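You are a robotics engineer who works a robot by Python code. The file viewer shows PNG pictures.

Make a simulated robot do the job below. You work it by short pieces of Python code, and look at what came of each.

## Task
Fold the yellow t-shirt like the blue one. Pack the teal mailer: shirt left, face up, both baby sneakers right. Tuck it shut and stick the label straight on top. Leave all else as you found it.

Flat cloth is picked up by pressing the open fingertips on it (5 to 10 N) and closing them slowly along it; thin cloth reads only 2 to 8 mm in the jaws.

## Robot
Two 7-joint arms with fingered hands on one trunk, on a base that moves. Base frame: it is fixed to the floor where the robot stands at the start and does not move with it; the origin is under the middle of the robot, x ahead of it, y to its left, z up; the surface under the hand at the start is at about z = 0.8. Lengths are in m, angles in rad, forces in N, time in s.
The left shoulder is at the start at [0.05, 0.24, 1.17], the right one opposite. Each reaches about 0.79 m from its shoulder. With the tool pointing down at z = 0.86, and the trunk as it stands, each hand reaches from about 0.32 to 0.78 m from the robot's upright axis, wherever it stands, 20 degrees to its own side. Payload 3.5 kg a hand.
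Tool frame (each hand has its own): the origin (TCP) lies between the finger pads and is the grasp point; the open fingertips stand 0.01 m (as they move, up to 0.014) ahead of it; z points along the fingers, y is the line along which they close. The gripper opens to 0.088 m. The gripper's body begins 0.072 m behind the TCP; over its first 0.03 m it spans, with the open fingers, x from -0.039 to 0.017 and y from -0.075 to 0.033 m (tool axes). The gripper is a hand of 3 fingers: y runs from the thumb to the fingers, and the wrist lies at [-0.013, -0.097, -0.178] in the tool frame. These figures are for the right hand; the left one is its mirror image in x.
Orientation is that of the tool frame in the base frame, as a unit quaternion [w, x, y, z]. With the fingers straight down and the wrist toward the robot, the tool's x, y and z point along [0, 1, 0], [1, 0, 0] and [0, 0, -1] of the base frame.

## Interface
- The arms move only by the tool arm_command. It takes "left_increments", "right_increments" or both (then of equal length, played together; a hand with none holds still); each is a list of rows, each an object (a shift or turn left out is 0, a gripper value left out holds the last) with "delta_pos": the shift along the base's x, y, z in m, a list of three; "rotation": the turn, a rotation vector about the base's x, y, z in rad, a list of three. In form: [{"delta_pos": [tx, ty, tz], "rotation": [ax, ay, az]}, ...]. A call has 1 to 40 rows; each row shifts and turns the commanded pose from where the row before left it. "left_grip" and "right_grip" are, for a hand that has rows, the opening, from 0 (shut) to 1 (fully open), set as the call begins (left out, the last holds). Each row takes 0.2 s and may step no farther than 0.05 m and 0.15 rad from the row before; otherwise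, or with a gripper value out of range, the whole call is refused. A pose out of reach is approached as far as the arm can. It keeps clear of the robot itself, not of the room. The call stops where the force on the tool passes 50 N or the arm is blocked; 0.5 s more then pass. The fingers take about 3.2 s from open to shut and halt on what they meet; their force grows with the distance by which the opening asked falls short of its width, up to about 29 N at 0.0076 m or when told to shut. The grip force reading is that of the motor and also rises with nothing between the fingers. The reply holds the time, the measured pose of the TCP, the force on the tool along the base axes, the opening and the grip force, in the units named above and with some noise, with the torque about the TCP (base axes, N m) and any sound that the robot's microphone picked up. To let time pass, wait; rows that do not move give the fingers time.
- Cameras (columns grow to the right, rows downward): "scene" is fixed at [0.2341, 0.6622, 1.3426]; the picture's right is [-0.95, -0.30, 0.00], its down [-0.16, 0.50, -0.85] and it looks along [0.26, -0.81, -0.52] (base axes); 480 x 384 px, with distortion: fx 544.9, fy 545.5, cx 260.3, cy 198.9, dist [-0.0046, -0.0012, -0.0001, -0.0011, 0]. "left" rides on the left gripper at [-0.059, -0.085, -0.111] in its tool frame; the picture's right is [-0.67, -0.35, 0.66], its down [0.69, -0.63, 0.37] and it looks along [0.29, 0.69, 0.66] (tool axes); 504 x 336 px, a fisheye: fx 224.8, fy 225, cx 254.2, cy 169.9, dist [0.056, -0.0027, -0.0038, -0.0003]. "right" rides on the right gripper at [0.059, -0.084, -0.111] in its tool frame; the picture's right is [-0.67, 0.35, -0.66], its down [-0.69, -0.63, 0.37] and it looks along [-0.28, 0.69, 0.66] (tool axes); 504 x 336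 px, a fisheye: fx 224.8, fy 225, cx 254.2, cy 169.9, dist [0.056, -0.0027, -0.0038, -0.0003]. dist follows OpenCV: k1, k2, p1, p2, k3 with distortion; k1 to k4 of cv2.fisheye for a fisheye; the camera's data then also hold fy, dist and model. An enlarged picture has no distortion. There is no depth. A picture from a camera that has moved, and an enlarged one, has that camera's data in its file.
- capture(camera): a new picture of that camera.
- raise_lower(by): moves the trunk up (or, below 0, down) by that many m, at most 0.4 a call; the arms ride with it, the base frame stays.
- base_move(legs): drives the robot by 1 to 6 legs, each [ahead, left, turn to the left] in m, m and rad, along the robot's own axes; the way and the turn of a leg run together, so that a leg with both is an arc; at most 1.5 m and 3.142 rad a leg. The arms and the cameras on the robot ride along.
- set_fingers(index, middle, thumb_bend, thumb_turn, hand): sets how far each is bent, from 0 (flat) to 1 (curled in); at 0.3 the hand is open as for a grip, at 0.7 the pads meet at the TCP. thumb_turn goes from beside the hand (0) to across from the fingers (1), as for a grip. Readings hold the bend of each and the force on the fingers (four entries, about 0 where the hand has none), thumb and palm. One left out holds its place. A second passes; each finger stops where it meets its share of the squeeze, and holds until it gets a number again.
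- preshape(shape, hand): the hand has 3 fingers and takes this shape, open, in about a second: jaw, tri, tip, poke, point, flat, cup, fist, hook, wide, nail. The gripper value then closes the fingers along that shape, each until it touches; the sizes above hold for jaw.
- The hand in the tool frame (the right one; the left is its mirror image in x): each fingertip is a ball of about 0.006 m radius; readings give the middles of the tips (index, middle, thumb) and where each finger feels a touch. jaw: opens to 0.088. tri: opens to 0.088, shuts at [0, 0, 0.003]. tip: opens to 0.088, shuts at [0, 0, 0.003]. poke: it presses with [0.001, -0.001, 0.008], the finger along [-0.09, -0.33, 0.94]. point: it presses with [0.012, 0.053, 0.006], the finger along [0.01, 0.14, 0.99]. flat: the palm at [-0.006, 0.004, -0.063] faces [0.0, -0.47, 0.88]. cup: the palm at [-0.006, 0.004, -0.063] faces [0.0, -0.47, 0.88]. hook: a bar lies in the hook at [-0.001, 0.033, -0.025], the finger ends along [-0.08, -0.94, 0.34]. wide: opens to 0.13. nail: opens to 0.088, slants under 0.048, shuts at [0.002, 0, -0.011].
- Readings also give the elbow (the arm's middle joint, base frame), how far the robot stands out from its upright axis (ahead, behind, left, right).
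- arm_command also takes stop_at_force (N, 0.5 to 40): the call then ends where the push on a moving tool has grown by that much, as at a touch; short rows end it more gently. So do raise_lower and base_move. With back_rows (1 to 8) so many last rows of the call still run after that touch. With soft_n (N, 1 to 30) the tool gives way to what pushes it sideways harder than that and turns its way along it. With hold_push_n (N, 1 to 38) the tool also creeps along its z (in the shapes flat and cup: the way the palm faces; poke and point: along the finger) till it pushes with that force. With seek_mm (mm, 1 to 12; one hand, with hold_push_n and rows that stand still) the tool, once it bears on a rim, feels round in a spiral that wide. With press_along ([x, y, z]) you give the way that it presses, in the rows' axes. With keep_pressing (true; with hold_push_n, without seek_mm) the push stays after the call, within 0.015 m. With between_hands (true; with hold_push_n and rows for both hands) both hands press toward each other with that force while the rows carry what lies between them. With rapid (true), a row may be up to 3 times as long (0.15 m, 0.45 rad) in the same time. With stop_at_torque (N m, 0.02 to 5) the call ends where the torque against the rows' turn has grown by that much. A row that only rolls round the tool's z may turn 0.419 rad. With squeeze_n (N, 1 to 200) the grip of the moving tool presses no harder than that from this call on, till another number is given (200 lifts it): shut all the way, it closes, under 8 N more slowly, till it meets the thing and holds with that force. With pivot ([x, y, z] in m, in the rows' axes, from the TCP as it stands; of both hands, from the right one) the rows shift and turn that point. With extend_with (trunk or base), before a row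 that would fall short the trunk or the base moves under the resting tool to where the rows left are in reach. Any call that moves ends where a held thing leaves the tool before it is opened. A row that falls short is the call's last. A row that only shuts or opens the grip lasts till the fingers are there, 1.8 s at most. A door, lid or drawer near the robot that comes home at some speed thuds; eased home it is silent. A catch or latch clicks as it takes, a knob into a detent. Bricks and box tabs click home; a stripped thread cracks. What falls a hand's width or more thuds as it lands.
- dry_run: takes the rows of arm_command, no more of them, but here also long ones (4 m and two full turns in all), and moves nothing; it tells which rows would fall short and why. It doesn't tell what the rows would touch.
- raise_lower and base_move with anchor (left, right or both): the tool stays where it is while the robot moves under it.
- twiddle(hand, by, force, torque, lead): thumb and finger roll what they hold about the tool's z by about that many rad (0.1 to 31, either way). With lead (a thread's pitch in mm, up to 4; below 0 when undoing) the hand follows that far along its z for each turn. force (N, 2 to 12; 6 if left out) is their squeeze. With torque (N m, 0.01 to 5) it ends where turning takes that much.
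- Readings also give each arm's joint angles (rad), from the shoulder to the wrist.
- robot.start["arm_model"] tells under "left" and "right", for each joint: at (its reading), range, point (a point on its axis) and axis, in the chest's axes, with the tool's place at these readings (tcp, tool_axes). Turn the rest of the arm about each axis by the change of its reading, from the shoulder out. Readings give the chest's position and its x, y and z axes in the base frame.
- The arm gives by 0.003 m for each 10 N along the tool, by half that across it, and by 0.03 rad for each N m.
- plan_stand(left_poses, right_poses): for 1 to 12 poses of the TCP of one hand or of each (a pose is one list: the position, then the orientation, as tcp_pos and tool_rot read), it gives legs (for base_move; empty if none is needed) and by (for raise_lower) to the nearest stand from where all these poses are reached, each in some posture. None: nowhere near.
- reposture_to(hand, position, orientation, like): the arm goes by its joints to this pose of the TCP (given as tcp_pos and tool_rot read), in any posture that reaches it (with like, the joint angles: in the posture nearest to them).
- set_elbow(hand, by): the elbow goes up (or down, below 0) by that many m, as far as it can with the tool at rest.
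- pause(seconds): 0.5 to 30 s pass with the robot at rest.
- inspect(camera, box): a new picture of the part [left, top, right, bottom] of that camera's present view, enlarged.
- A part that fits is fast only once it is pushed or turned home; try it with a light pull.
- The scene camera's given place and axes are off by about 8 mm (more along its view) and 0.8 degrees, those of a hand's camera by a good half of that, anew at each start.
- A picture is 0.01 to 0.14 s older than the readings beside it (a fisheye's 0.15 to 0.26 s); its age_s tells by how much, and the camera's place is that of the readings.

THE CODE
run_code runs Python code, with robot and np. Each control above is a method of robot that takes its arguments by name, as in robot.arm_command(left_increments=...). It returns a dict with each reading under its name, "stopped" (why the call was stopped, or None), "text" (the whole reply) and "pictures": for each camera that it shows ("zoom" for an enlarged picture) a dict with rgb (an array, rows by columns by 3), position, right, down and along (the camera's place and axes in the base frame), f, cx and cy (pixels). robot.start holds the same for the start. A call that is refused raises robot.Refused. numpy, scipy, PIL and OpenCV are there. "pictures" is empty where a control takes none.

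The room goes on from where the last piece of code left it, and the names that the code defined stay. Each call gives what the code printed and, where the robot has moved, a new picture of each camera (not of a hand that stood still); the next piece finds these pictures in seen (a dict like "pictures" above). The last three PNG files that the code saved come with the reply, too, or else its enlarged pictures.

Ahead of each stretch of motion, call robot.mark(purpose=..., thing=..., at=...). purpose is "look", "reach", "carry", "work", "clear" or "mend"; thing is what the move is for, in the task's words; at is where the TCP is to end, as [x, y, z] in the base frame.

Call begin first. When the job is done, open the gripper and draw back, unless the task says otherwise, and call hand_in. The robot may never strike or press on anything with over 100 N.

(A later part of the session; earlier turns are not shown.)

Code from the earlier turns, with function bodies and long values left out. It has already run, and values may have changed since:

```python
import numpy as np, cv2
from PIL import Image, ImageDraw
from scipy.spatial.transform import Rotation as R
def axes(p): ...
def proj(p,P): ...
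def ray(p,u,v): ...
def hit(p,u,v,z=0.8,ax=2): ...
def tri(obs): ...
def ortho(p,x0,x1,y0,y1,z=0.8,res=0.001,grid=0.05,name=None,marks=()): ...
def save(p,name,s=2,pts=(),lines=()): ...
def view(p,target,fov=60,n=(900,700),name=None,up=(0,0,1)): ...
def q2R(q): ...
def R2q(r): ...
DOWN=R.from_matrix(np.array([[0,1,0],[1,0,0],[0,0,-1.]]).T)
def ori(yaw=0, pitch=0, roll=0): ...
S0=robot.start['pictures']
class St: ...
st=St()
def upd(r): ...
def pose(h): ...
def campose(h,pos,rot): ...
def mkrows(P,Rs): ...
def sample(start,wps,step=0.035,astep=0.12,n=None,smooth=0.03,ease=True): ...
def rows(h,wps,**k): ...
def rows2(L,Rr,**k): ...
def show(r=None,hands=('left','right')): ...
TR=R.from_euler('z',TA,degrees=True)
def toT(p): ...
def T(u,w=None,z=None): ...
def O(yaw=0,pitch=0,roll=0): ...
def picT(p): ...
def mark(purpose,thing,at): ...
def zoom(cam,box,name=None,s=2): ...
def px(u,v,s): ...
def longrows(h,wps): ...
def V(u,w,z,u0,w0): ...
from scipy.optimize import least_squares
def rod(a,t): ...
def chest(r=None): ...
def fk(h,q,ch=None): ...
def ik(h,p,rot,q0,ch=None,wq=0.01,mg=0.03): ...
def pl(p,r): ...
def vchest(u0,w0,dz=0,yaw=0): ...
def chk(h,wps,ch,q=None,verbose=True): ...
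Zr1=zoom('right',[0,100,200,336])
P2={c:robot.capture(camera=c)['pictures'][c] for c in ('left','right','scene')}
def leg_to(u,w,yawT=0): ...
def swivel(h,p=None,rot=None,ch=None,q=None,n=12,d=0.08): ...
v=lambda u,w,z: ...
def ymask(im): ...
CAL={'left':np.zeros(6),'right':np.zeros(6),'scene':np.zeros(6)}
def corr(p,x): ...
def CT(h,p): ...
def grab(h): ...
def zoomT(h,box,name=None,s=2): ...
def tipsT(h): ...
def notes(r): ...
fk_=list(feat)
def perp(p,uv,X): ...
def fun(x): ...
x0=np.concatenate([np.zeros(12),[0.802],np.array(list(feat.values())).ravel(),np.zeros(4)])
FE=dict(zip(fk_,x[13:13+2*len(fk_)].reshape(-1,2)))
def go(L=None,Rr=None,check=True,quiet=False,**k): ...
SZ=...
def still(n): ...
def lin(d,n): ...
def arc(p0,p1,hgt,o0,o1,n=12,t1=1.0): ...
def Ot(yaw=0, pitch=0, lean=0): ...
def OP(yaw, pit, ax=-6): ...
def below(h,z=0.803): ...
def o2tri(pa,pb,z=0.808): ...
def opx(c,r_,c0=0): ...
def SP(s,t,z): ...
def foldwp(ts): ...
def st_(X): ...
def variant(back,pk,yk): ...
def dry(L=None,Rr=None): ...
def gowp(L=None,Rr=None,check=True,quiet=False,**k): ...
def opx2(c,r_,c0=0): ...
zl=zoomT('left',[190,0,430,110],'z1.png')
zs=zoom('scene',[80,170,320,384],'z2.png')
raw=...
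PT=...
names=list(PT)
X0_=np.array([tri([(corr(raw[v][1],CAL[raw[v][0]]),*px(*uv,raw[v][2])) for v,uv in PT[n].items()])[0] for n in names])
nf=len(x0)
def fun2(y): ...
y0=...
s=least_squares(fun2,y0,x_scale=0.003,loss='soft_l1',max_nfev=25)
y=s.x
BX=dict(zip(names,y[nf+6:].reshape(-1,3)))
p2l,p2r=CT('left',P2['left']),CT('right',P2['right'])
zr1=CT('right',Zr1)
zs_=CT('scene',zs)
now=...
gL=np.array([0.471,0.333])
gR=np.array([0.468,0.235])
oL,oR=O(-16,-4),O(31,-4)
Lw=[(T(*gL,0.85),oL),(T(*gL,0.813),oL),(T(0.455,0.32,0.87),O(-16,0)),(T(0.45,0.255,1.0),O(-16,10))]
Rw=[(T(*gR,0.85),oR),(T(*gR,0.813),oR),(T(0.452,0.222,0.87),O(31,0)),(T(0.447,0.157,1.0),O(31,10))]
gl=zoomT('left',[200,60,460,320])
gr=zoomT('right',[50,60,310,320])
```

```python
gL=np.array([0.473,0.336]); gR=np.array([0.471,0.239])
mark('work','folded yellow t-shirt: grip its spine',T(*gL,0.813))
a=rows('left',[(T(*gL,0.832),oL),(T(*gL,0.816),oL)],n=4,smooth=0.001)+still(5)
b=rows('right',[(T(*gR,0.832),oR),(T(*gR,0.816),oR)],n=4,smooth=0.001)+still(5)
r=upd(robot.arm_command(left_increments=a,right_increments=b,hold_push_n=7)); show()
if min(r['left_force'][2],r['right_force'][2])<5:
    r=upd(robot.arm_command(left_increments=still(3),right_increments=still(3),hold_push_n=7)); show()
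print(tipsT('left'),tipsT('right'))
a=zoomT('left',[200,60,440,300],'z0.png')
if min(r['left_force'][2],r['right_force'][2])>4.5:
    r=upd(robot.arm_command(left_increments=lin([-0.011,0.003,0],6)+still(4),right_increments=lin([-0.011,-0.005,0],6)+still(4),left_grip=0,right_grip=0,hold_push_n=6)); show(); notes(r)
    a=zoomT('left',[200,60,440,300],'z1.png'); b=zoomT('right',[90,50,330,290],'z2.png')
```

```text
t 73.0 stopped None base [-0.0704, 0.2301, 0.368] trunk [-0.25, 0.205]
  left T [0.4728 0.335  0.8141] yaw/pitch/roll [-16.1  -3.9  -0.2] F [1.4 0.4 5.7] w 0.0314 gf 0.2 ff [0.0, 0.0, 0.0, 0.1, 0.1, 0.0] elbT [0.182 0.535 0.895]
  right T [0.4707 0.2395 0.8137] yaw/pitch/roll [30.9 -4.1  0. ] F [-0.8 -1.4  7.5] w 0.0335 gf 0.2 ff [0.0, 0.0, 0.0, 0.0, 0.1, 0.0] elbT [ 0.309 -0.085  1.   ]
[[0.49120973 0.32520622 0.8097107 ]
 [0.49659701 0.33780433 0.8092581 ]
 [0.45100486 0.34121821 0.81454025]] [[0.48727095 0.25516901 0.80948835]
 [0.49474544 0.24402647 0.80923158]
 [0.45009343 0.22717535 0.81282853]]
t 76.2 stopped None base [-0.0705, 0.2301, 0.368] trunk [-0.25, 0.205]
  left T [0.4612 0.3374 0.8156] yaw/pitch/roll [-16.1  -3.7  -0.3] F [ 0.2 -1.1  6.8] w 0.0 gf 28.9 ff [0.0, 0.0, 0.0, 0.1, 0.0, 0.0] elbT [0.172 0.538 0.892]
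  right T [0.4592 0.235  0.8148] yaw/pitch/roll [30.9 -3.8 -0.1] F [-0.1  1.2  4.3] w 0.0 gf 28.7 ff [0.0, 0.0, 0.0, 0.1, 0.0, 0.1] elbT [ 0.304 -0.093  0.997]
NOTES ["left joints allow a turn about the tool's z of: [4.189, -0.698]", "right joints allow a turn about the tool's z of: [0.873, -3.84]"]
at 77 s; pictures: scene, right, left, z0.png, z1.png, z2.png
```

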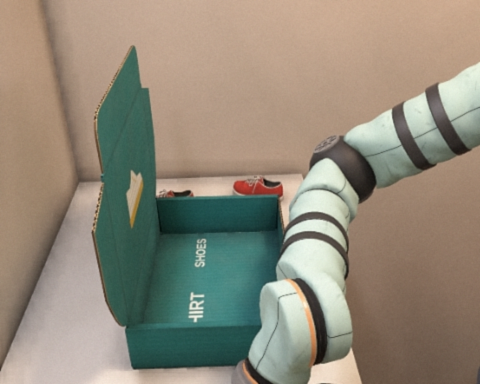

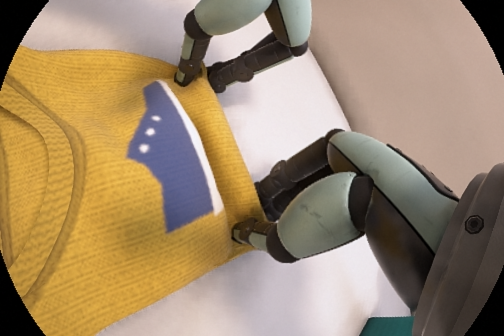

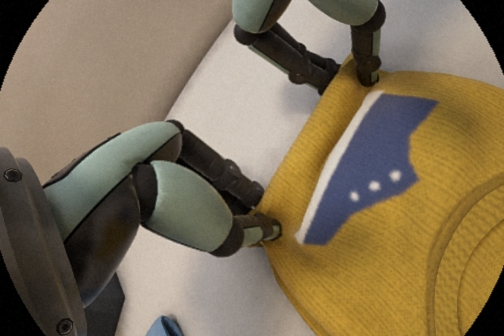

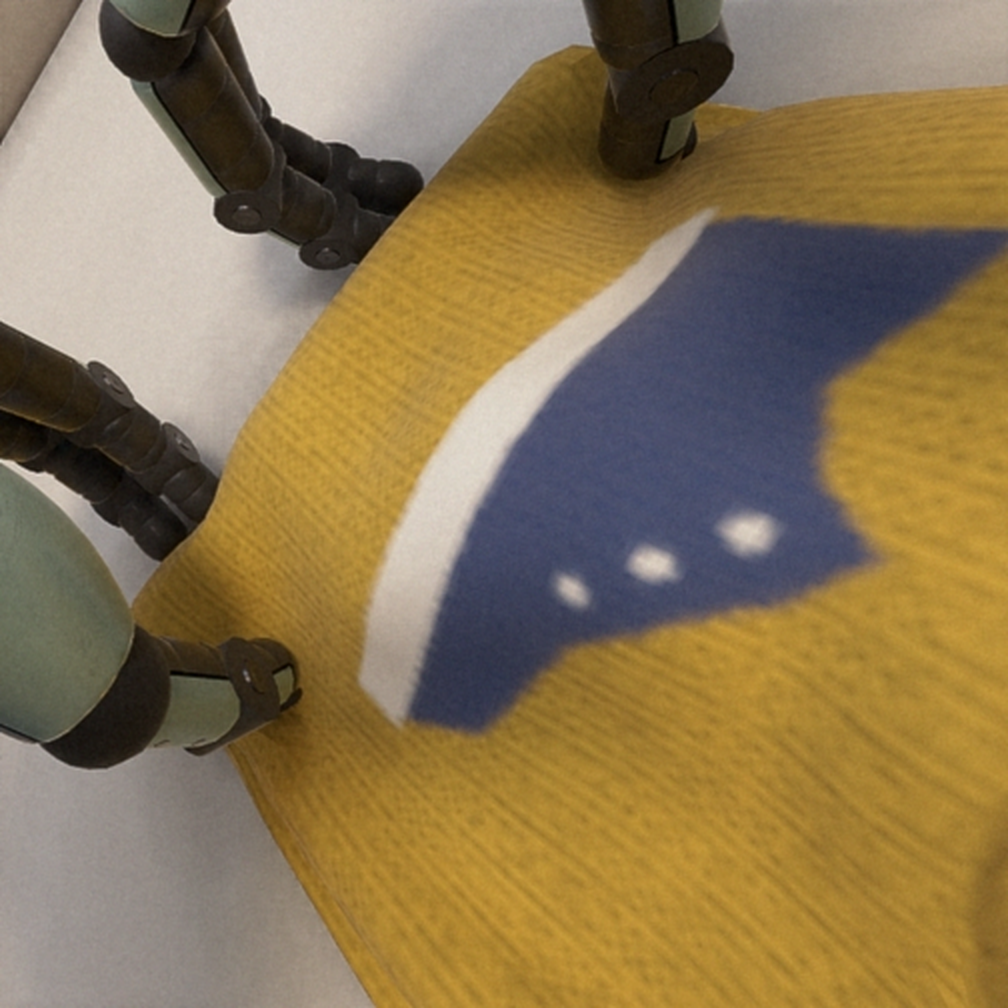

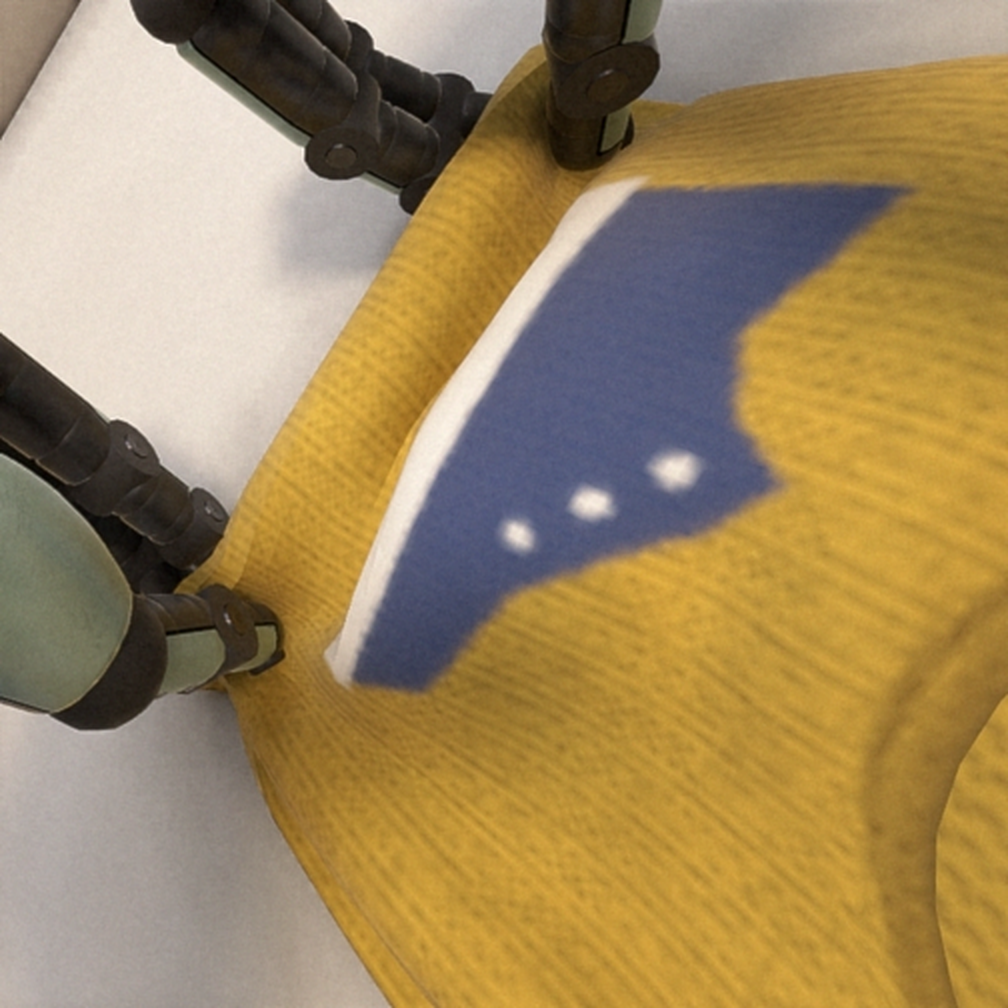

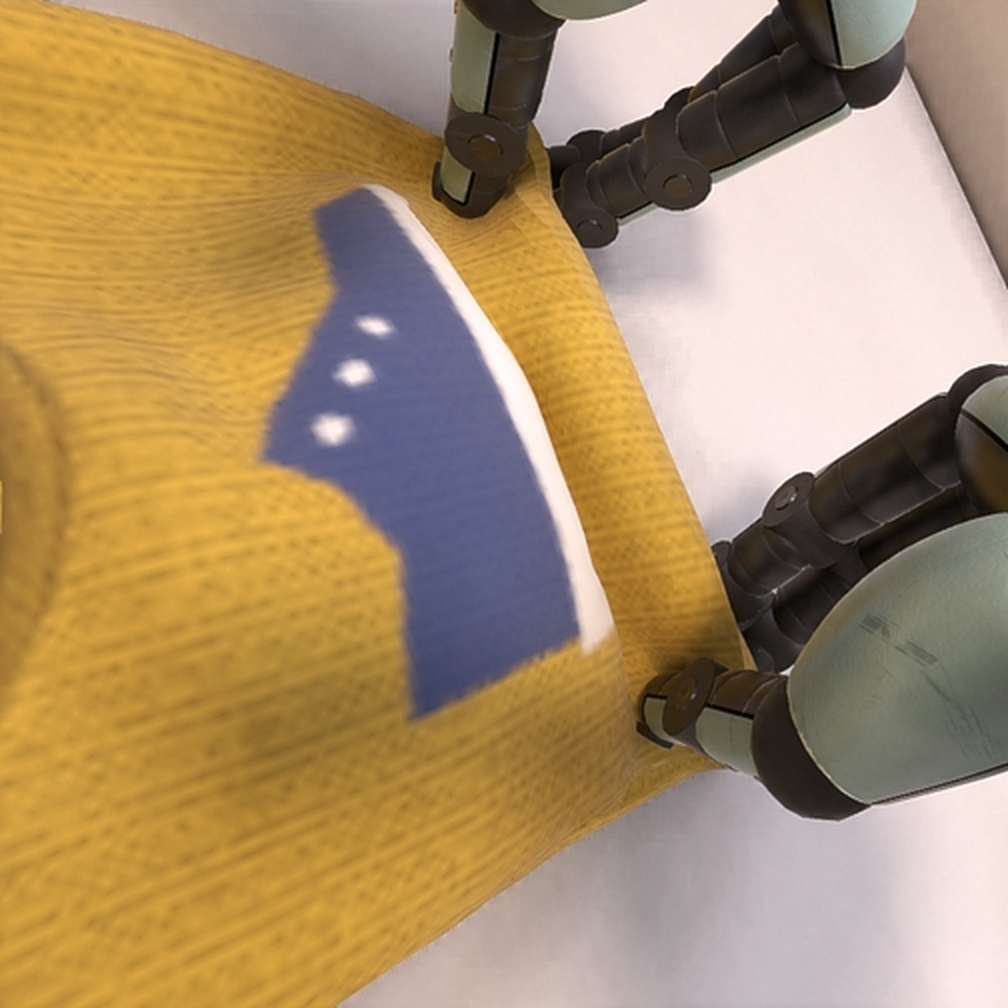

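```python
pL=toT(pose('left')[0]); pR=toT(pose('right')[0])
seq=[(0,0,0.008,-3),(-0.002,0,0.024,-2),(-0.005,0,0.045,0),(-0.009,0,0.068,2),(-0.014,-0.002,0.092,4),(-0.019,-0.005,0.116,6),(-0.023,-0.012,0.138,8),(-0.026,-0.024,0.156,9),(-0.028,-0.042,0.167,10),(-0.029,-0.062,0.171,10),(-0.03,-0.08,0.172,10),(-0.03,-0.09,0.172,10)]
def OQ(yaw,pit): return TR*R.from_euler('y',-pit,degrees=True)*R.from_euler('z',yaw,degrees=True)*DOWN
L=[(T(pL+s_[:3]),OQ(-16,s_[3])) for s_ in seq]; Rr=[(T(pR+s_[:3]),OQ(31,s_[3])) for s_ in seq]
mark('carry','folded yellow t-shirt',L[-1][0])
gowp(L,Rr)
gl=grab('left'); gr=grab('right'); save(gl,'l.png',2); save(gr,'r.png',2)
```

```text
t 80.0 stopped None base [-0.0704, 0.2301, 0.368] trunk [-0.25, 0.205]
  left T [0.4321 0.2473 0.9864] yaw/pitch/roll [-15.4   9.6   2.9] F [-0.2 -2.3  0.7] w 0.0 gf 29.1 ff [0.0, 0.1, 0.0, 0.0, 0.1, 0.1] elbT [0.278 0.489 0.948]
  right T [0.4295 0.1435 0.9845] yaw/pitch/roll [30.9  8.4 -5.1] F [1.  3.9 1.1] w 0.0 gf 29.3 ff [0.1, 0.1, 0.0, 0.0, 0.0, 0.0] elbT [ 0.286 -0.191  1.074]
NOTES ["left joints allow a turn about the tool's z of: [4.189, -0.349]", "right joints allow a turn about the tool's z of: [0.698, -3.84]"]
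at 80 s; pictures: scene, right, left, l.png, r.png
```

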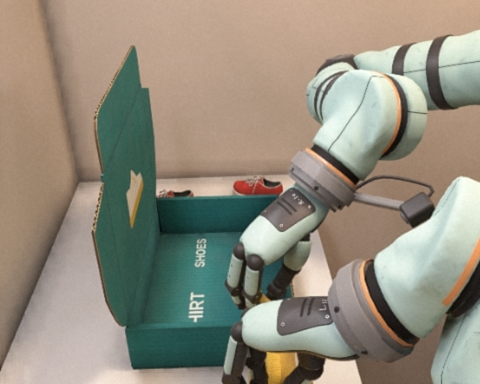

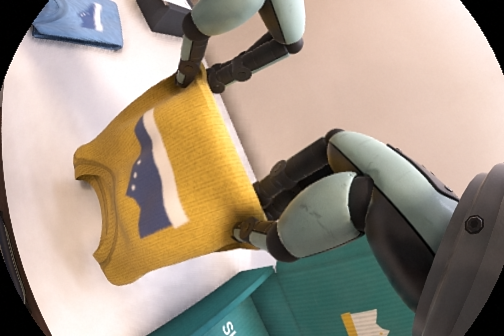

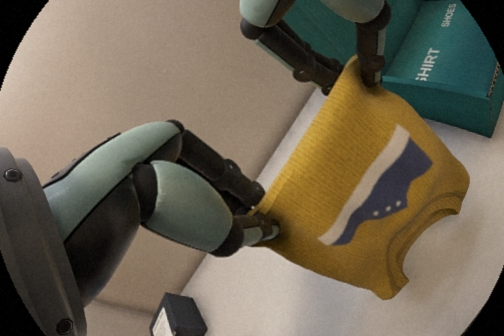

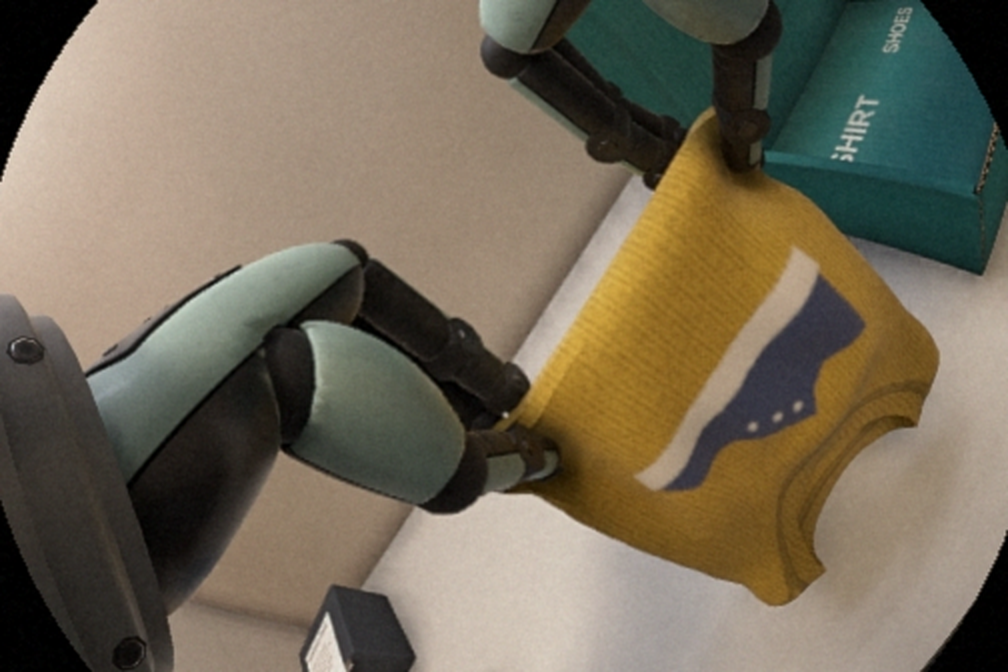

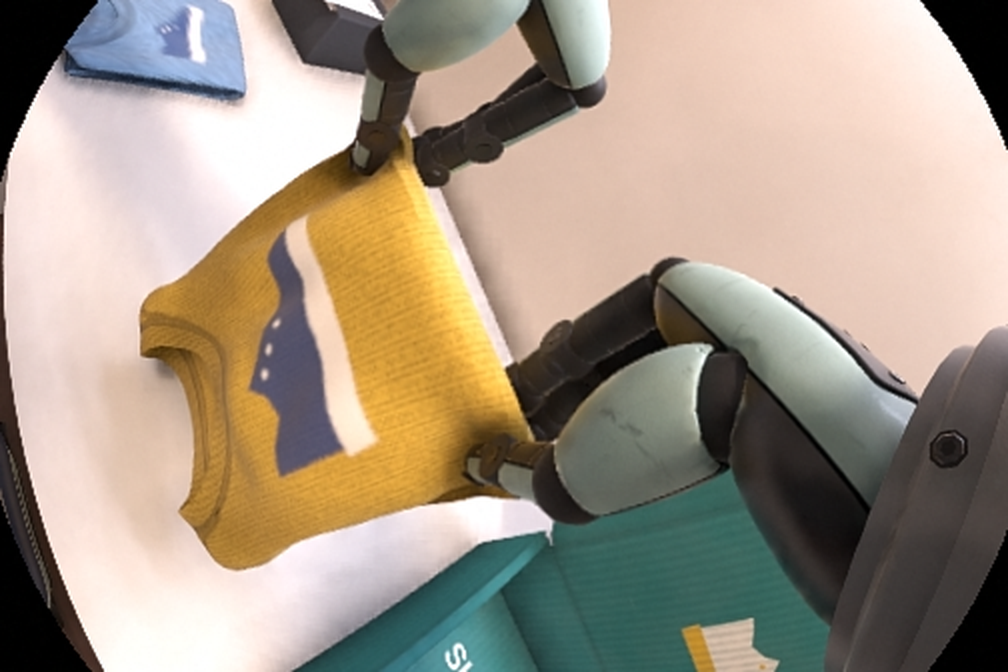

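```python
for n,pa,pb in [('collarL',(823,572),(141,354)),('collarR',(917,426),(180,511)),('dot',(798,406),(264,374))]:
    X,e=tri([(gl,*px(*pa,2)),(gr,*px(*pb,2))]); print(n,np.round(X,4),np.round(e,4))
print(st.r['right_joint angles'],st.r['left_joint angles'],st.r['stands out'])
swivel('right',n=14)
```

```text
collarL [0.3675 0.2381 0.8397] [0.0003 0.0003]
collarR [0.3667 0.1593 0.8404] [0.0022 0.0022]
dot [0.3879 0.1925 0.9289] [0.001 0.001]
[0.948, 0.939, -0.815, 2.44, 1.208, -1.751, 1.447] [0.782, 0.194, -0.688, 2.255, 1.103, -2.569, 1.745] [0.45, 0.26, 0.32, 0.5]
-1 [ 0.81  0.79 -0.65  2.42  1.23 -1.91  1.36] elb [ 0.275 -0.172  1.022] err 0.000
-1 [ 0.69  0.62 -0.51  2.41  1.25 -2.08  1.27] elb [ 0.258 -0.139  0.975] err 0.000
-1 [ 0.6   0.42 -0.39  2.41  1.25 -2.25  1.17] elb [ 0.239 -0.093  0.936] err 0.000
-1 [ 0.53  0.21 -0.29  2.4   1.22 -2.4   1.04] elb [ 0.218 -0.038  0.908] err 0.000
-1 [ 0.48 -0.01 -0.19  2.4   1.14 -2.51  0.88] elb [0.197 0.021 0.896] err 0.000
-1 [ 0.48 -0.01 -0.19  2.4   1.14 -2.51  0.88] elb [0.197 0.021 0.896] err 0.000
-1 [ 0.48 -0.01 -0.19  2.4   1.14 -2.51  0.88] elb [0.197 0.021 0.896] err 0.000
1 [ 1.11  1.04 -1.    2.43  1.16 -1.6   1.52] elb [ 0.297 -0.202  1.119] err 0.000
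1 [ 1.29  1.11 -1.2   2.44  1.11 -1.47  1.6 ] elb [ 0.303 -0.204  1.163] err 0.000
1 [ 1.47  1.15 -1.41  2.44  1.05 -1.36  1.68] elb [ 0.308 -0.199  1.203] err 0.000
1 [ 1.66  1.15 -1.62  2.44  0.99 -1.25  1.77] elb [ 0.311 -0.189  1.241] err 0.000
1 [ 1.84  1.13 -1.83  2.44  0.91 -1.15  1.87] elb [ 0.312 -0.173  1.277] err 0.000
1 [ 2.02  1.08 -2.02  2.44  0.82 -1.06  1.99] elb [ 0.312 -0.153  1.311] err 0.000
1 [ 2.17  1.01 -2.2   2.43  0.72 -0.97  2.13] elb [ 0.31  -0.126  1.344] err 0.000
at 80 s; pictures: none, as the robot has not moved
```

```python
mark('carry','folded yellow t-shirt',T(0.347,0.008,0.986))
r=upd(robot.set_elbow(hand='right',by=-0.135)); show(hands=('right',)); notes(r)
if toT(r['right_elbow'])[1]>-0.125:
    r=upd(robot.base_move(legs=[[-0.075,-0.045,0],[-0.01,-0.195,0]])); show(); notes(r); print(r['stands out'])
    gl=grab('left'); gr=grab('right'); save(gl,'l.png',2); save(gr,'r.png',2); zs=zoomT('scene',[110,150,400,384],'z1.png')
```

```text
t 81.4 stopped None base [-0.0704, 0.2301, 0.368] trunk [-0.25, 0.205]
  right T [0.4294 0.1441 0.9836] yaw/pitch/roll [30.8  8.3 -5. ] F [ 1.4  1.6 -0.7] w 0.0 gf 28.8 ff [0.0, 0.0, 0.0, 0.1, 0.0, 0.1] elbT [ 0.243 -0.104  0.944]
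NOTES []
t 84.4 stopped None base [-0.0566, -0.0263, 0.365] trunk [-0.249, 0.205]
  left T [3.468e-01 7.000e-04 9.855e-01] yaw/pitch/roll [-15.6   9.4   3. ] F [-0.  -1.2  0.3] w 0.0 gf 29.1 ff [0.0, 0.0, 0.1, 0.1, 0.1, 0.1] elbT [0.193 0.243 0.948]
  right T [ 0.344  -0.1027  0.9837] yaw/pitch/roll [30.8  8.5 -5.1] F [1.7 2.5 0.3] w 0.0 gf 29.6 ff [0.1, 0.1, 0.1, 0.0, 0.0, 0.1] elbT [ 0.158 -0.35   0.945]
NOTES []
[0.45, 0.26, 0.32, 0.42]
at 85 s; pictures: scene, right, left, l.png, r.png, z1.png
```

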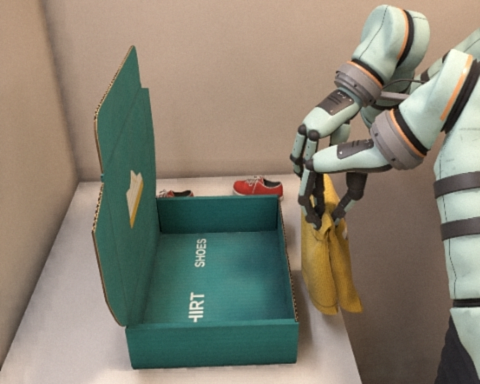

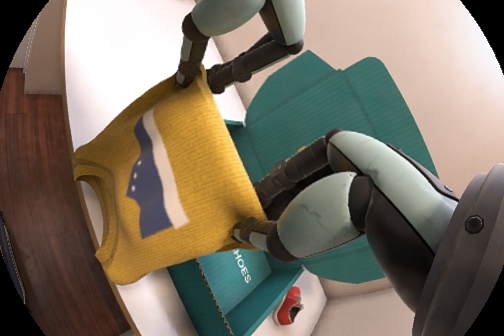

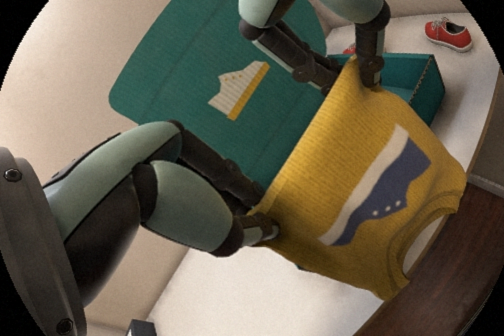

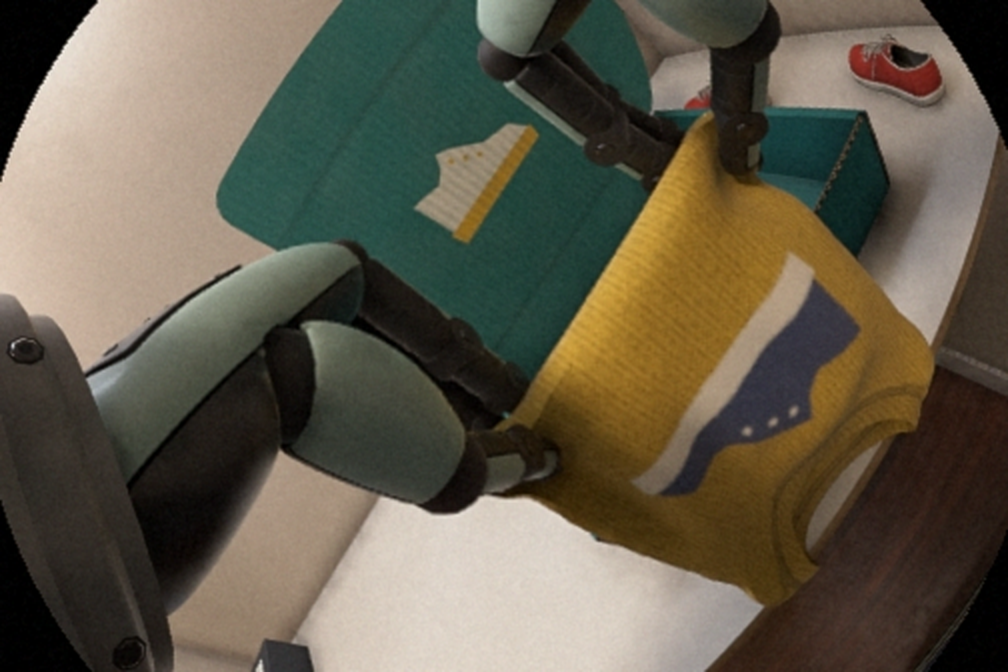

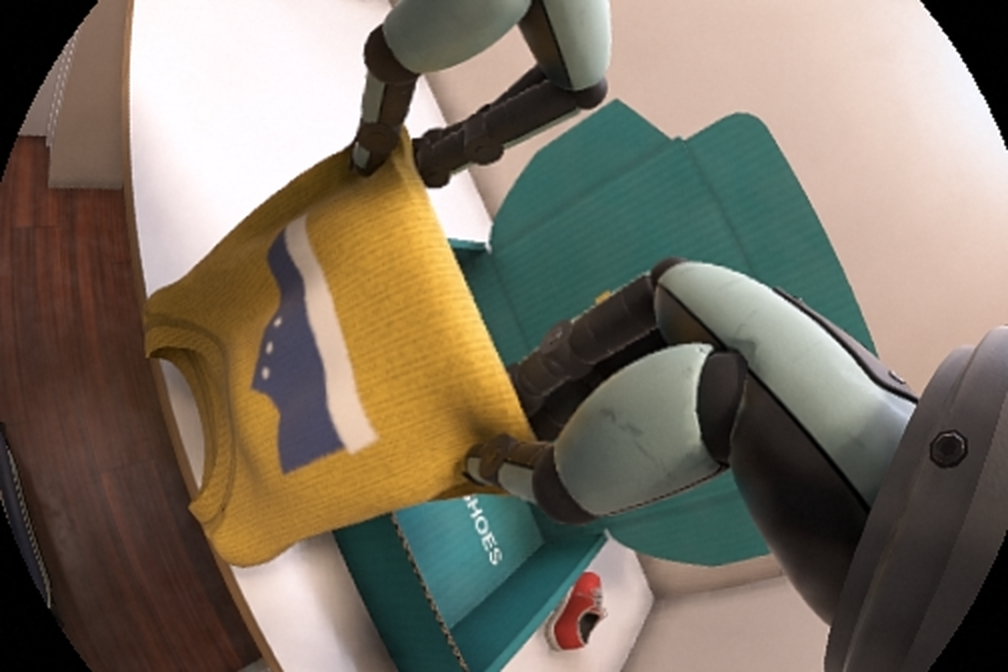

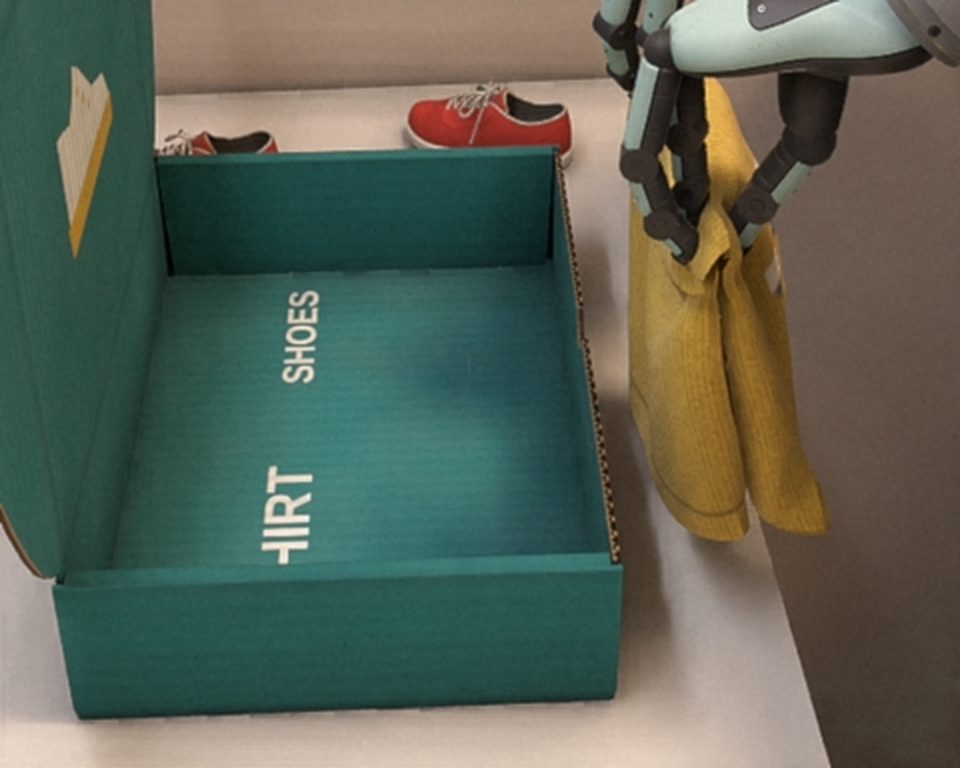

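```python
for n,pa,pb in [('lid L corner',None,None)]: pass
print('FRtop from left',hit(gl,*px(863,110,2),0.871),'FRbot',hit(gl,*px(890,182,2),0.8015))
print('BRtop from right',hit(gr,*px(608,535,2),0.871),'BLtop',hit(gr,*px(488,243,2),0.871))
print('scene FL',hit(zs,*px(621,564,2),0.871),hit(zs,*px(615,697,2),0.8015),'BL',hit(zs,*px(54,587,2),0.871),'FR',hit(zs,*px(557,146,2),0.871),'BR',hit(zs,*px(155,151,2),0.871))
save(zs,'z1.png',2,pts=list(tipsT('left'))+list(tipsT('right')))
print('hem corner',hit(zs,*px(745,530,2),0.028,1),'shoulder',hit(zs,*px(828,530,2),0.018,1))
```

```text
FRtop from left [ 0.3752118  -0.24518621  0.871     ] FRbot [ 0.37515939 -0.24732401  0.8015    ]
BRtop from right [ 0.58039388 -0.24754133  0.871     ] BLtop [0.58739454 0.04978841 0.871     ]
scene FL [0.37741503 0.05149261 0.871     ] [0.3774508  0.05145945 0.8015    ] BL [0.5820745  0.04920976 0.871     ] FR [ 0.37318424 -0.24544462  0.871     ] BR [ 0.57586019 -0.25474049  0.871     ]
hem corner [0.3268938  0.028      0.86250641] shoulder [0.29168498 0.018      0.85095546]
at 85 s; pictures: z1.png
```

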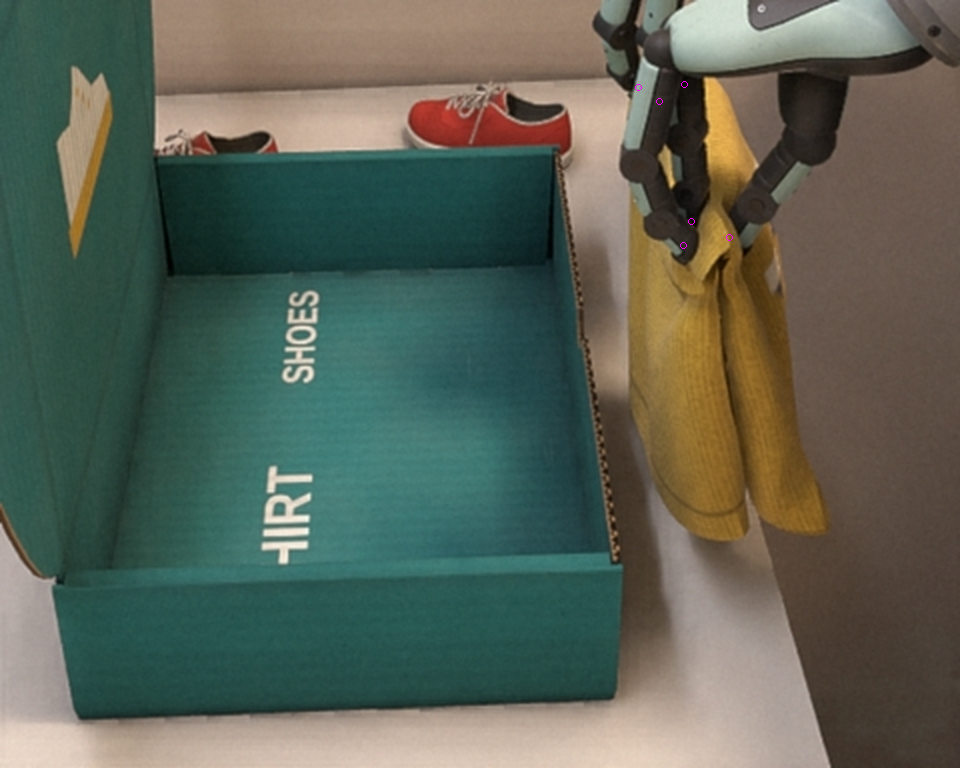

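```python
def predict(h,W,q=None,ch=None):
    q=np.array(st.r[h+'_joint angles']) if q is None else q; out=[]
    for p,o in W:
        q,e,a=ik(h,np.array(p),o,q,ch); out.append(np.r_[toT(fk(h,q,ch)[2][3]),e,a])
    return np.round(out,3)
seq=[(0.353,0.978,10),(0.367,0.967,10),(0.387,0.957,11),(0.408,0.946,12),(0.428,0.932,13),(0.446,0.916,14),(0.462,0.899,15),(0.476,0.882,16),(0.488,0.866,17),(0.499,0.852,18),(0.509,0.841,18),(0.519,0.832,18),(0.528,0.827,18),(0.536,0.824,18),(0.541,0.823,18),(0.543,0.823,18)]
L=[(T(u,0.001+0.004*min(1,(i+1)/4),z),OQ(-16,p)) for i,(u,z,p) in enumerate(seq)]
Rr=[(T(u-0.003,-0.1025+0.005*min(1,(i+1)/4),z-0.001),OQ(31,p)) for i,(u,z,p) in enumerate(seq)]
pe=predict('right',Rr); print(pe[::3])
mark('carry','folded yellow t-shirt into the mailer, left',L[-1][0])
if pe[:,1].min()>-0.375:
    gowp(L,Rr)
    gl=grab('left'); gr=grab('right'); save(gl,'l.png',2); save(gr,'r.png',2); zs=zoomT('scene',[110,150,400,384],'z1.png')
```

```text
[[ 0.154 -0.35   0.941  0.     0.   ]
 [ 0.153 -0.348  0.94   0.     0.   ]
 [ 0.153 -0.347  0.939  0.     0.   ]
 [ 0.154 -0.34   0.937  0.     0.   ]
 [ 0.168 -0.329  0.943  0.     0.   ]
 [ 0.178 -0.324  0.949  0.     0.   ]]
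t 89.0 stopped None base [-0.0567, -0.0262, 0.365] trunk [-0.249, 0.205]
  left T [0.5421 0.0051 0.8246] yaw/pitch/roll [-15.5  17.1   5. ] F [-2.  -2.   3.2] w 0.0 gf 28.8 ff [0.0, 0.1, 0.0, 0.1, 0.1, 0.0] elbT [0.232 0.275 0.994]
  right T [ 0.5392 -0.0957  0.8235] yaw/pitch/roll [29.9 15.5 -9.3] F [-0.3  1.5  2.1] w 0.0 gf 29.4 ff [0.1, 0.0, 0.0, 0.1, 0.0, 0.1] elbT [ 0.176 -0.321  0.947]
NOTES ["left joints allow a turn about the tool's z of: [0.698, -1.047]", "right joints allow a turn about the tool's z of: [0.873, -1.745]"]
at 89 s; pictures: scene, right, left, l.png, r.png, z1.png
```

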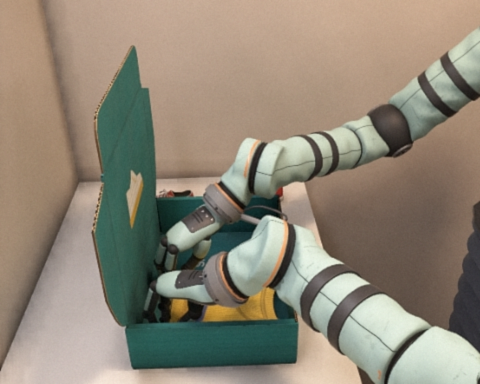

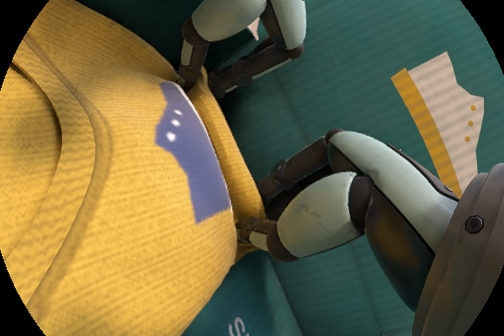

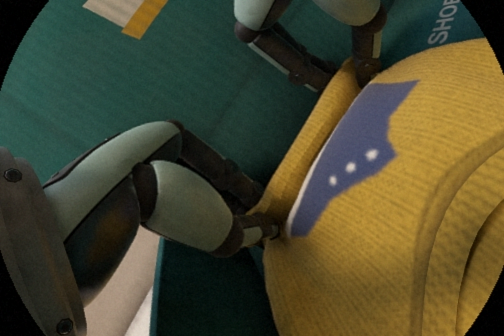

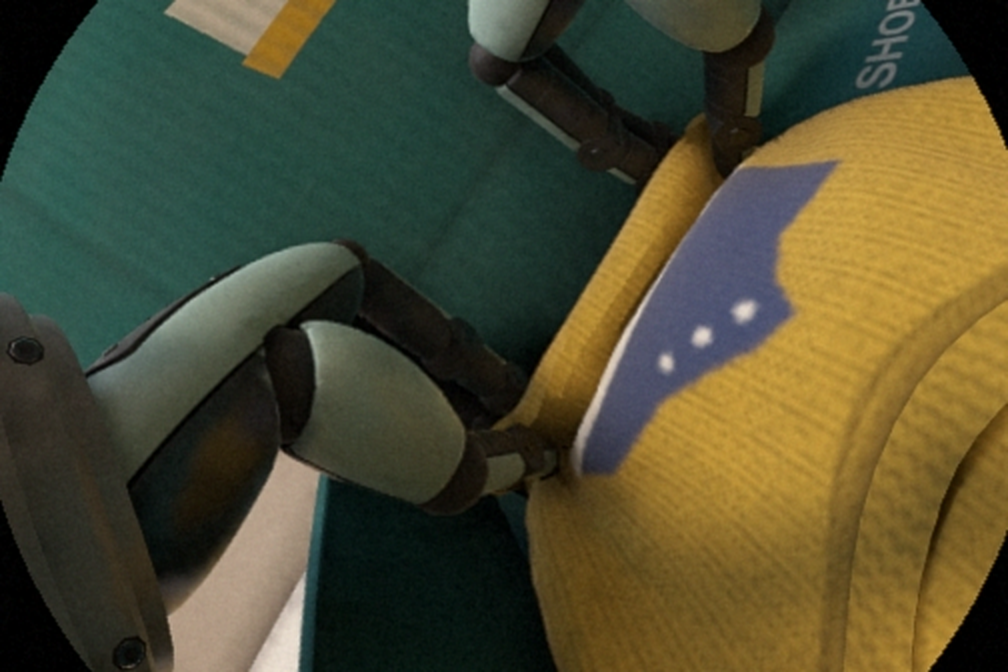

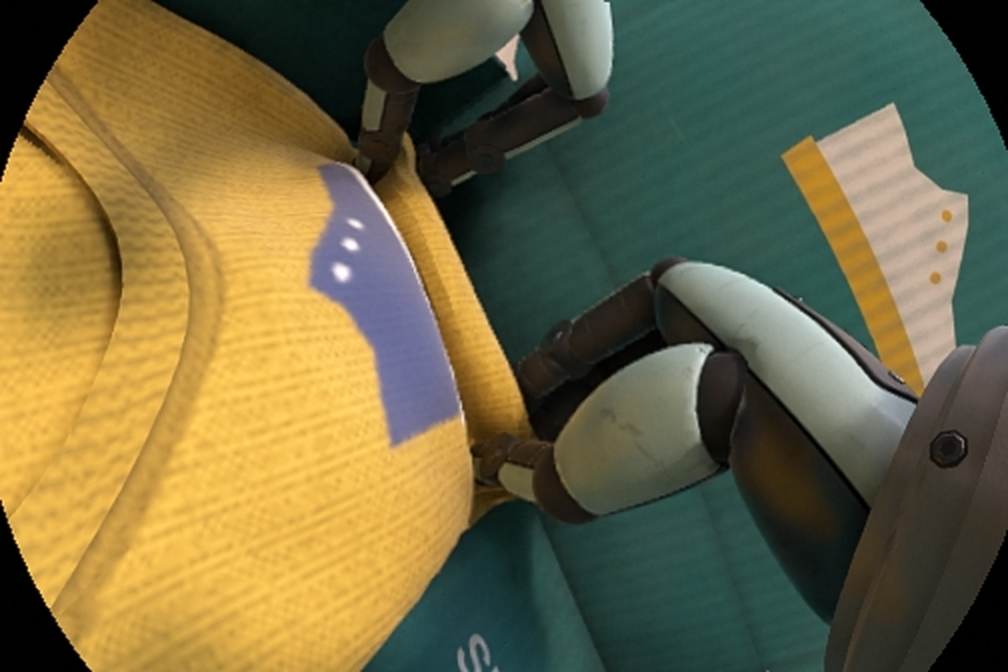

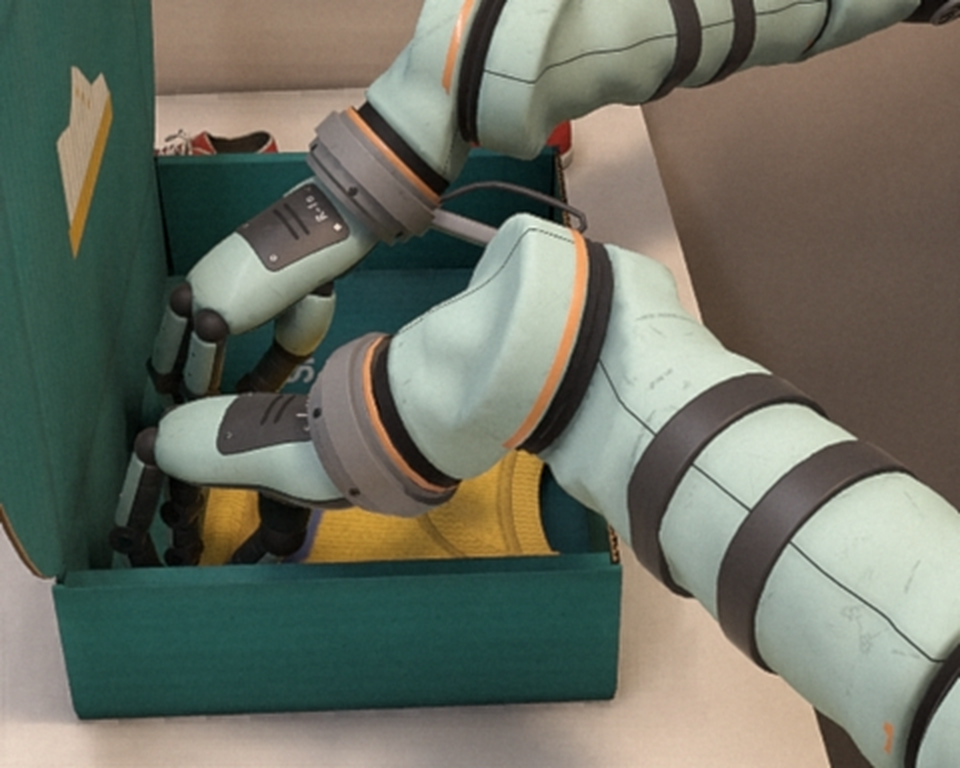

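```python
seq=[(0.542,0.824,18),(0.542,0.825,18),(0.541,0.826,18),(0.540,0.828,18),(0.540,0.831,18),(0.540,0.837,18),(0.540,0.847,18),(0.539,0.861,18),(0.535,0.88,17),(0.526,0.905,15),(0.512,0.93,12),(0.498,0.948,9),(0.49,0.956,7)]
L=[(T(u,0.005+0.012*max(0,i-8),z),OQ(-16-4*max(0,i-8),p)) for i,(u,z,p) in enumerate(seq)]
Rr=[(T(u-0.003,-0.096-0.018*max(0,i-8),z-0.001),OQ(31-3*max(0,i-8),p)) for i,(u,z,p) in enumerate(seq)]
pe=predict('right',Rr); print(pe[::3],pe[-1])
mark('clear','folded yellow t-shirt',L[-1][0])
if pe[:,1].min()>-0.378:
    gowp(L,Rr,left_grip=0.33,right_grip=0.33)
    gl=grab('left'); gr=grab('right'); save(gl,'l.png',2); save(gr,'r.png',2); zs=zoomT('scene',[110,150,400,384],'z1.png')
```

```text
[[ 0.176 -0.32   0.948  0.     0.   ]
 [ 0.175 -0.322  0.947  0.     0.   ]
 [ 0.179 -0.324  0.951  0.     0.   ]
 [ 0.186 -0.339  0.963  0.     0.   ]
 [ 0.185 -0.37   0.98   0.     0.   ]] [ 0.185 -0.37   0.98   0.     0.   ]
t 93.7 stopped None base [-0.0566, -0.0262, 0.365] trunk [-0.249, 0.205]
  left T [0.4909 0.0541 0.9539] yaw/pitch/roll [-31.5   6.1   3.6] F [0.4 0.4 0.5] w 0.0299 gf 0.0 ff [0.0, 0.0, 0.0, 0.1, 0.0, 0.0] elbT [0.245 0.356 1.059]
  right T [ 0.4872 -0.1686  0.9542] yaw/pitch/roll [18.8  6.8 -2.1] F [-0.  -0.1 -1.3] w 0.0311 gf 0.0 ff [0.1, 0.0, 0.0, 0.0, 0.1, 0.0] elbT [ 0.182 -0.368  0.976]
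NOTES ["left joints allow a turn about the tool's z of: [2.269, -1.396]", "right joints allow a turn about the tool's z of: [1.745, -4.887]"]
at 94 s; pictures: scene, right, left, l.png, r.png, z1.png
```

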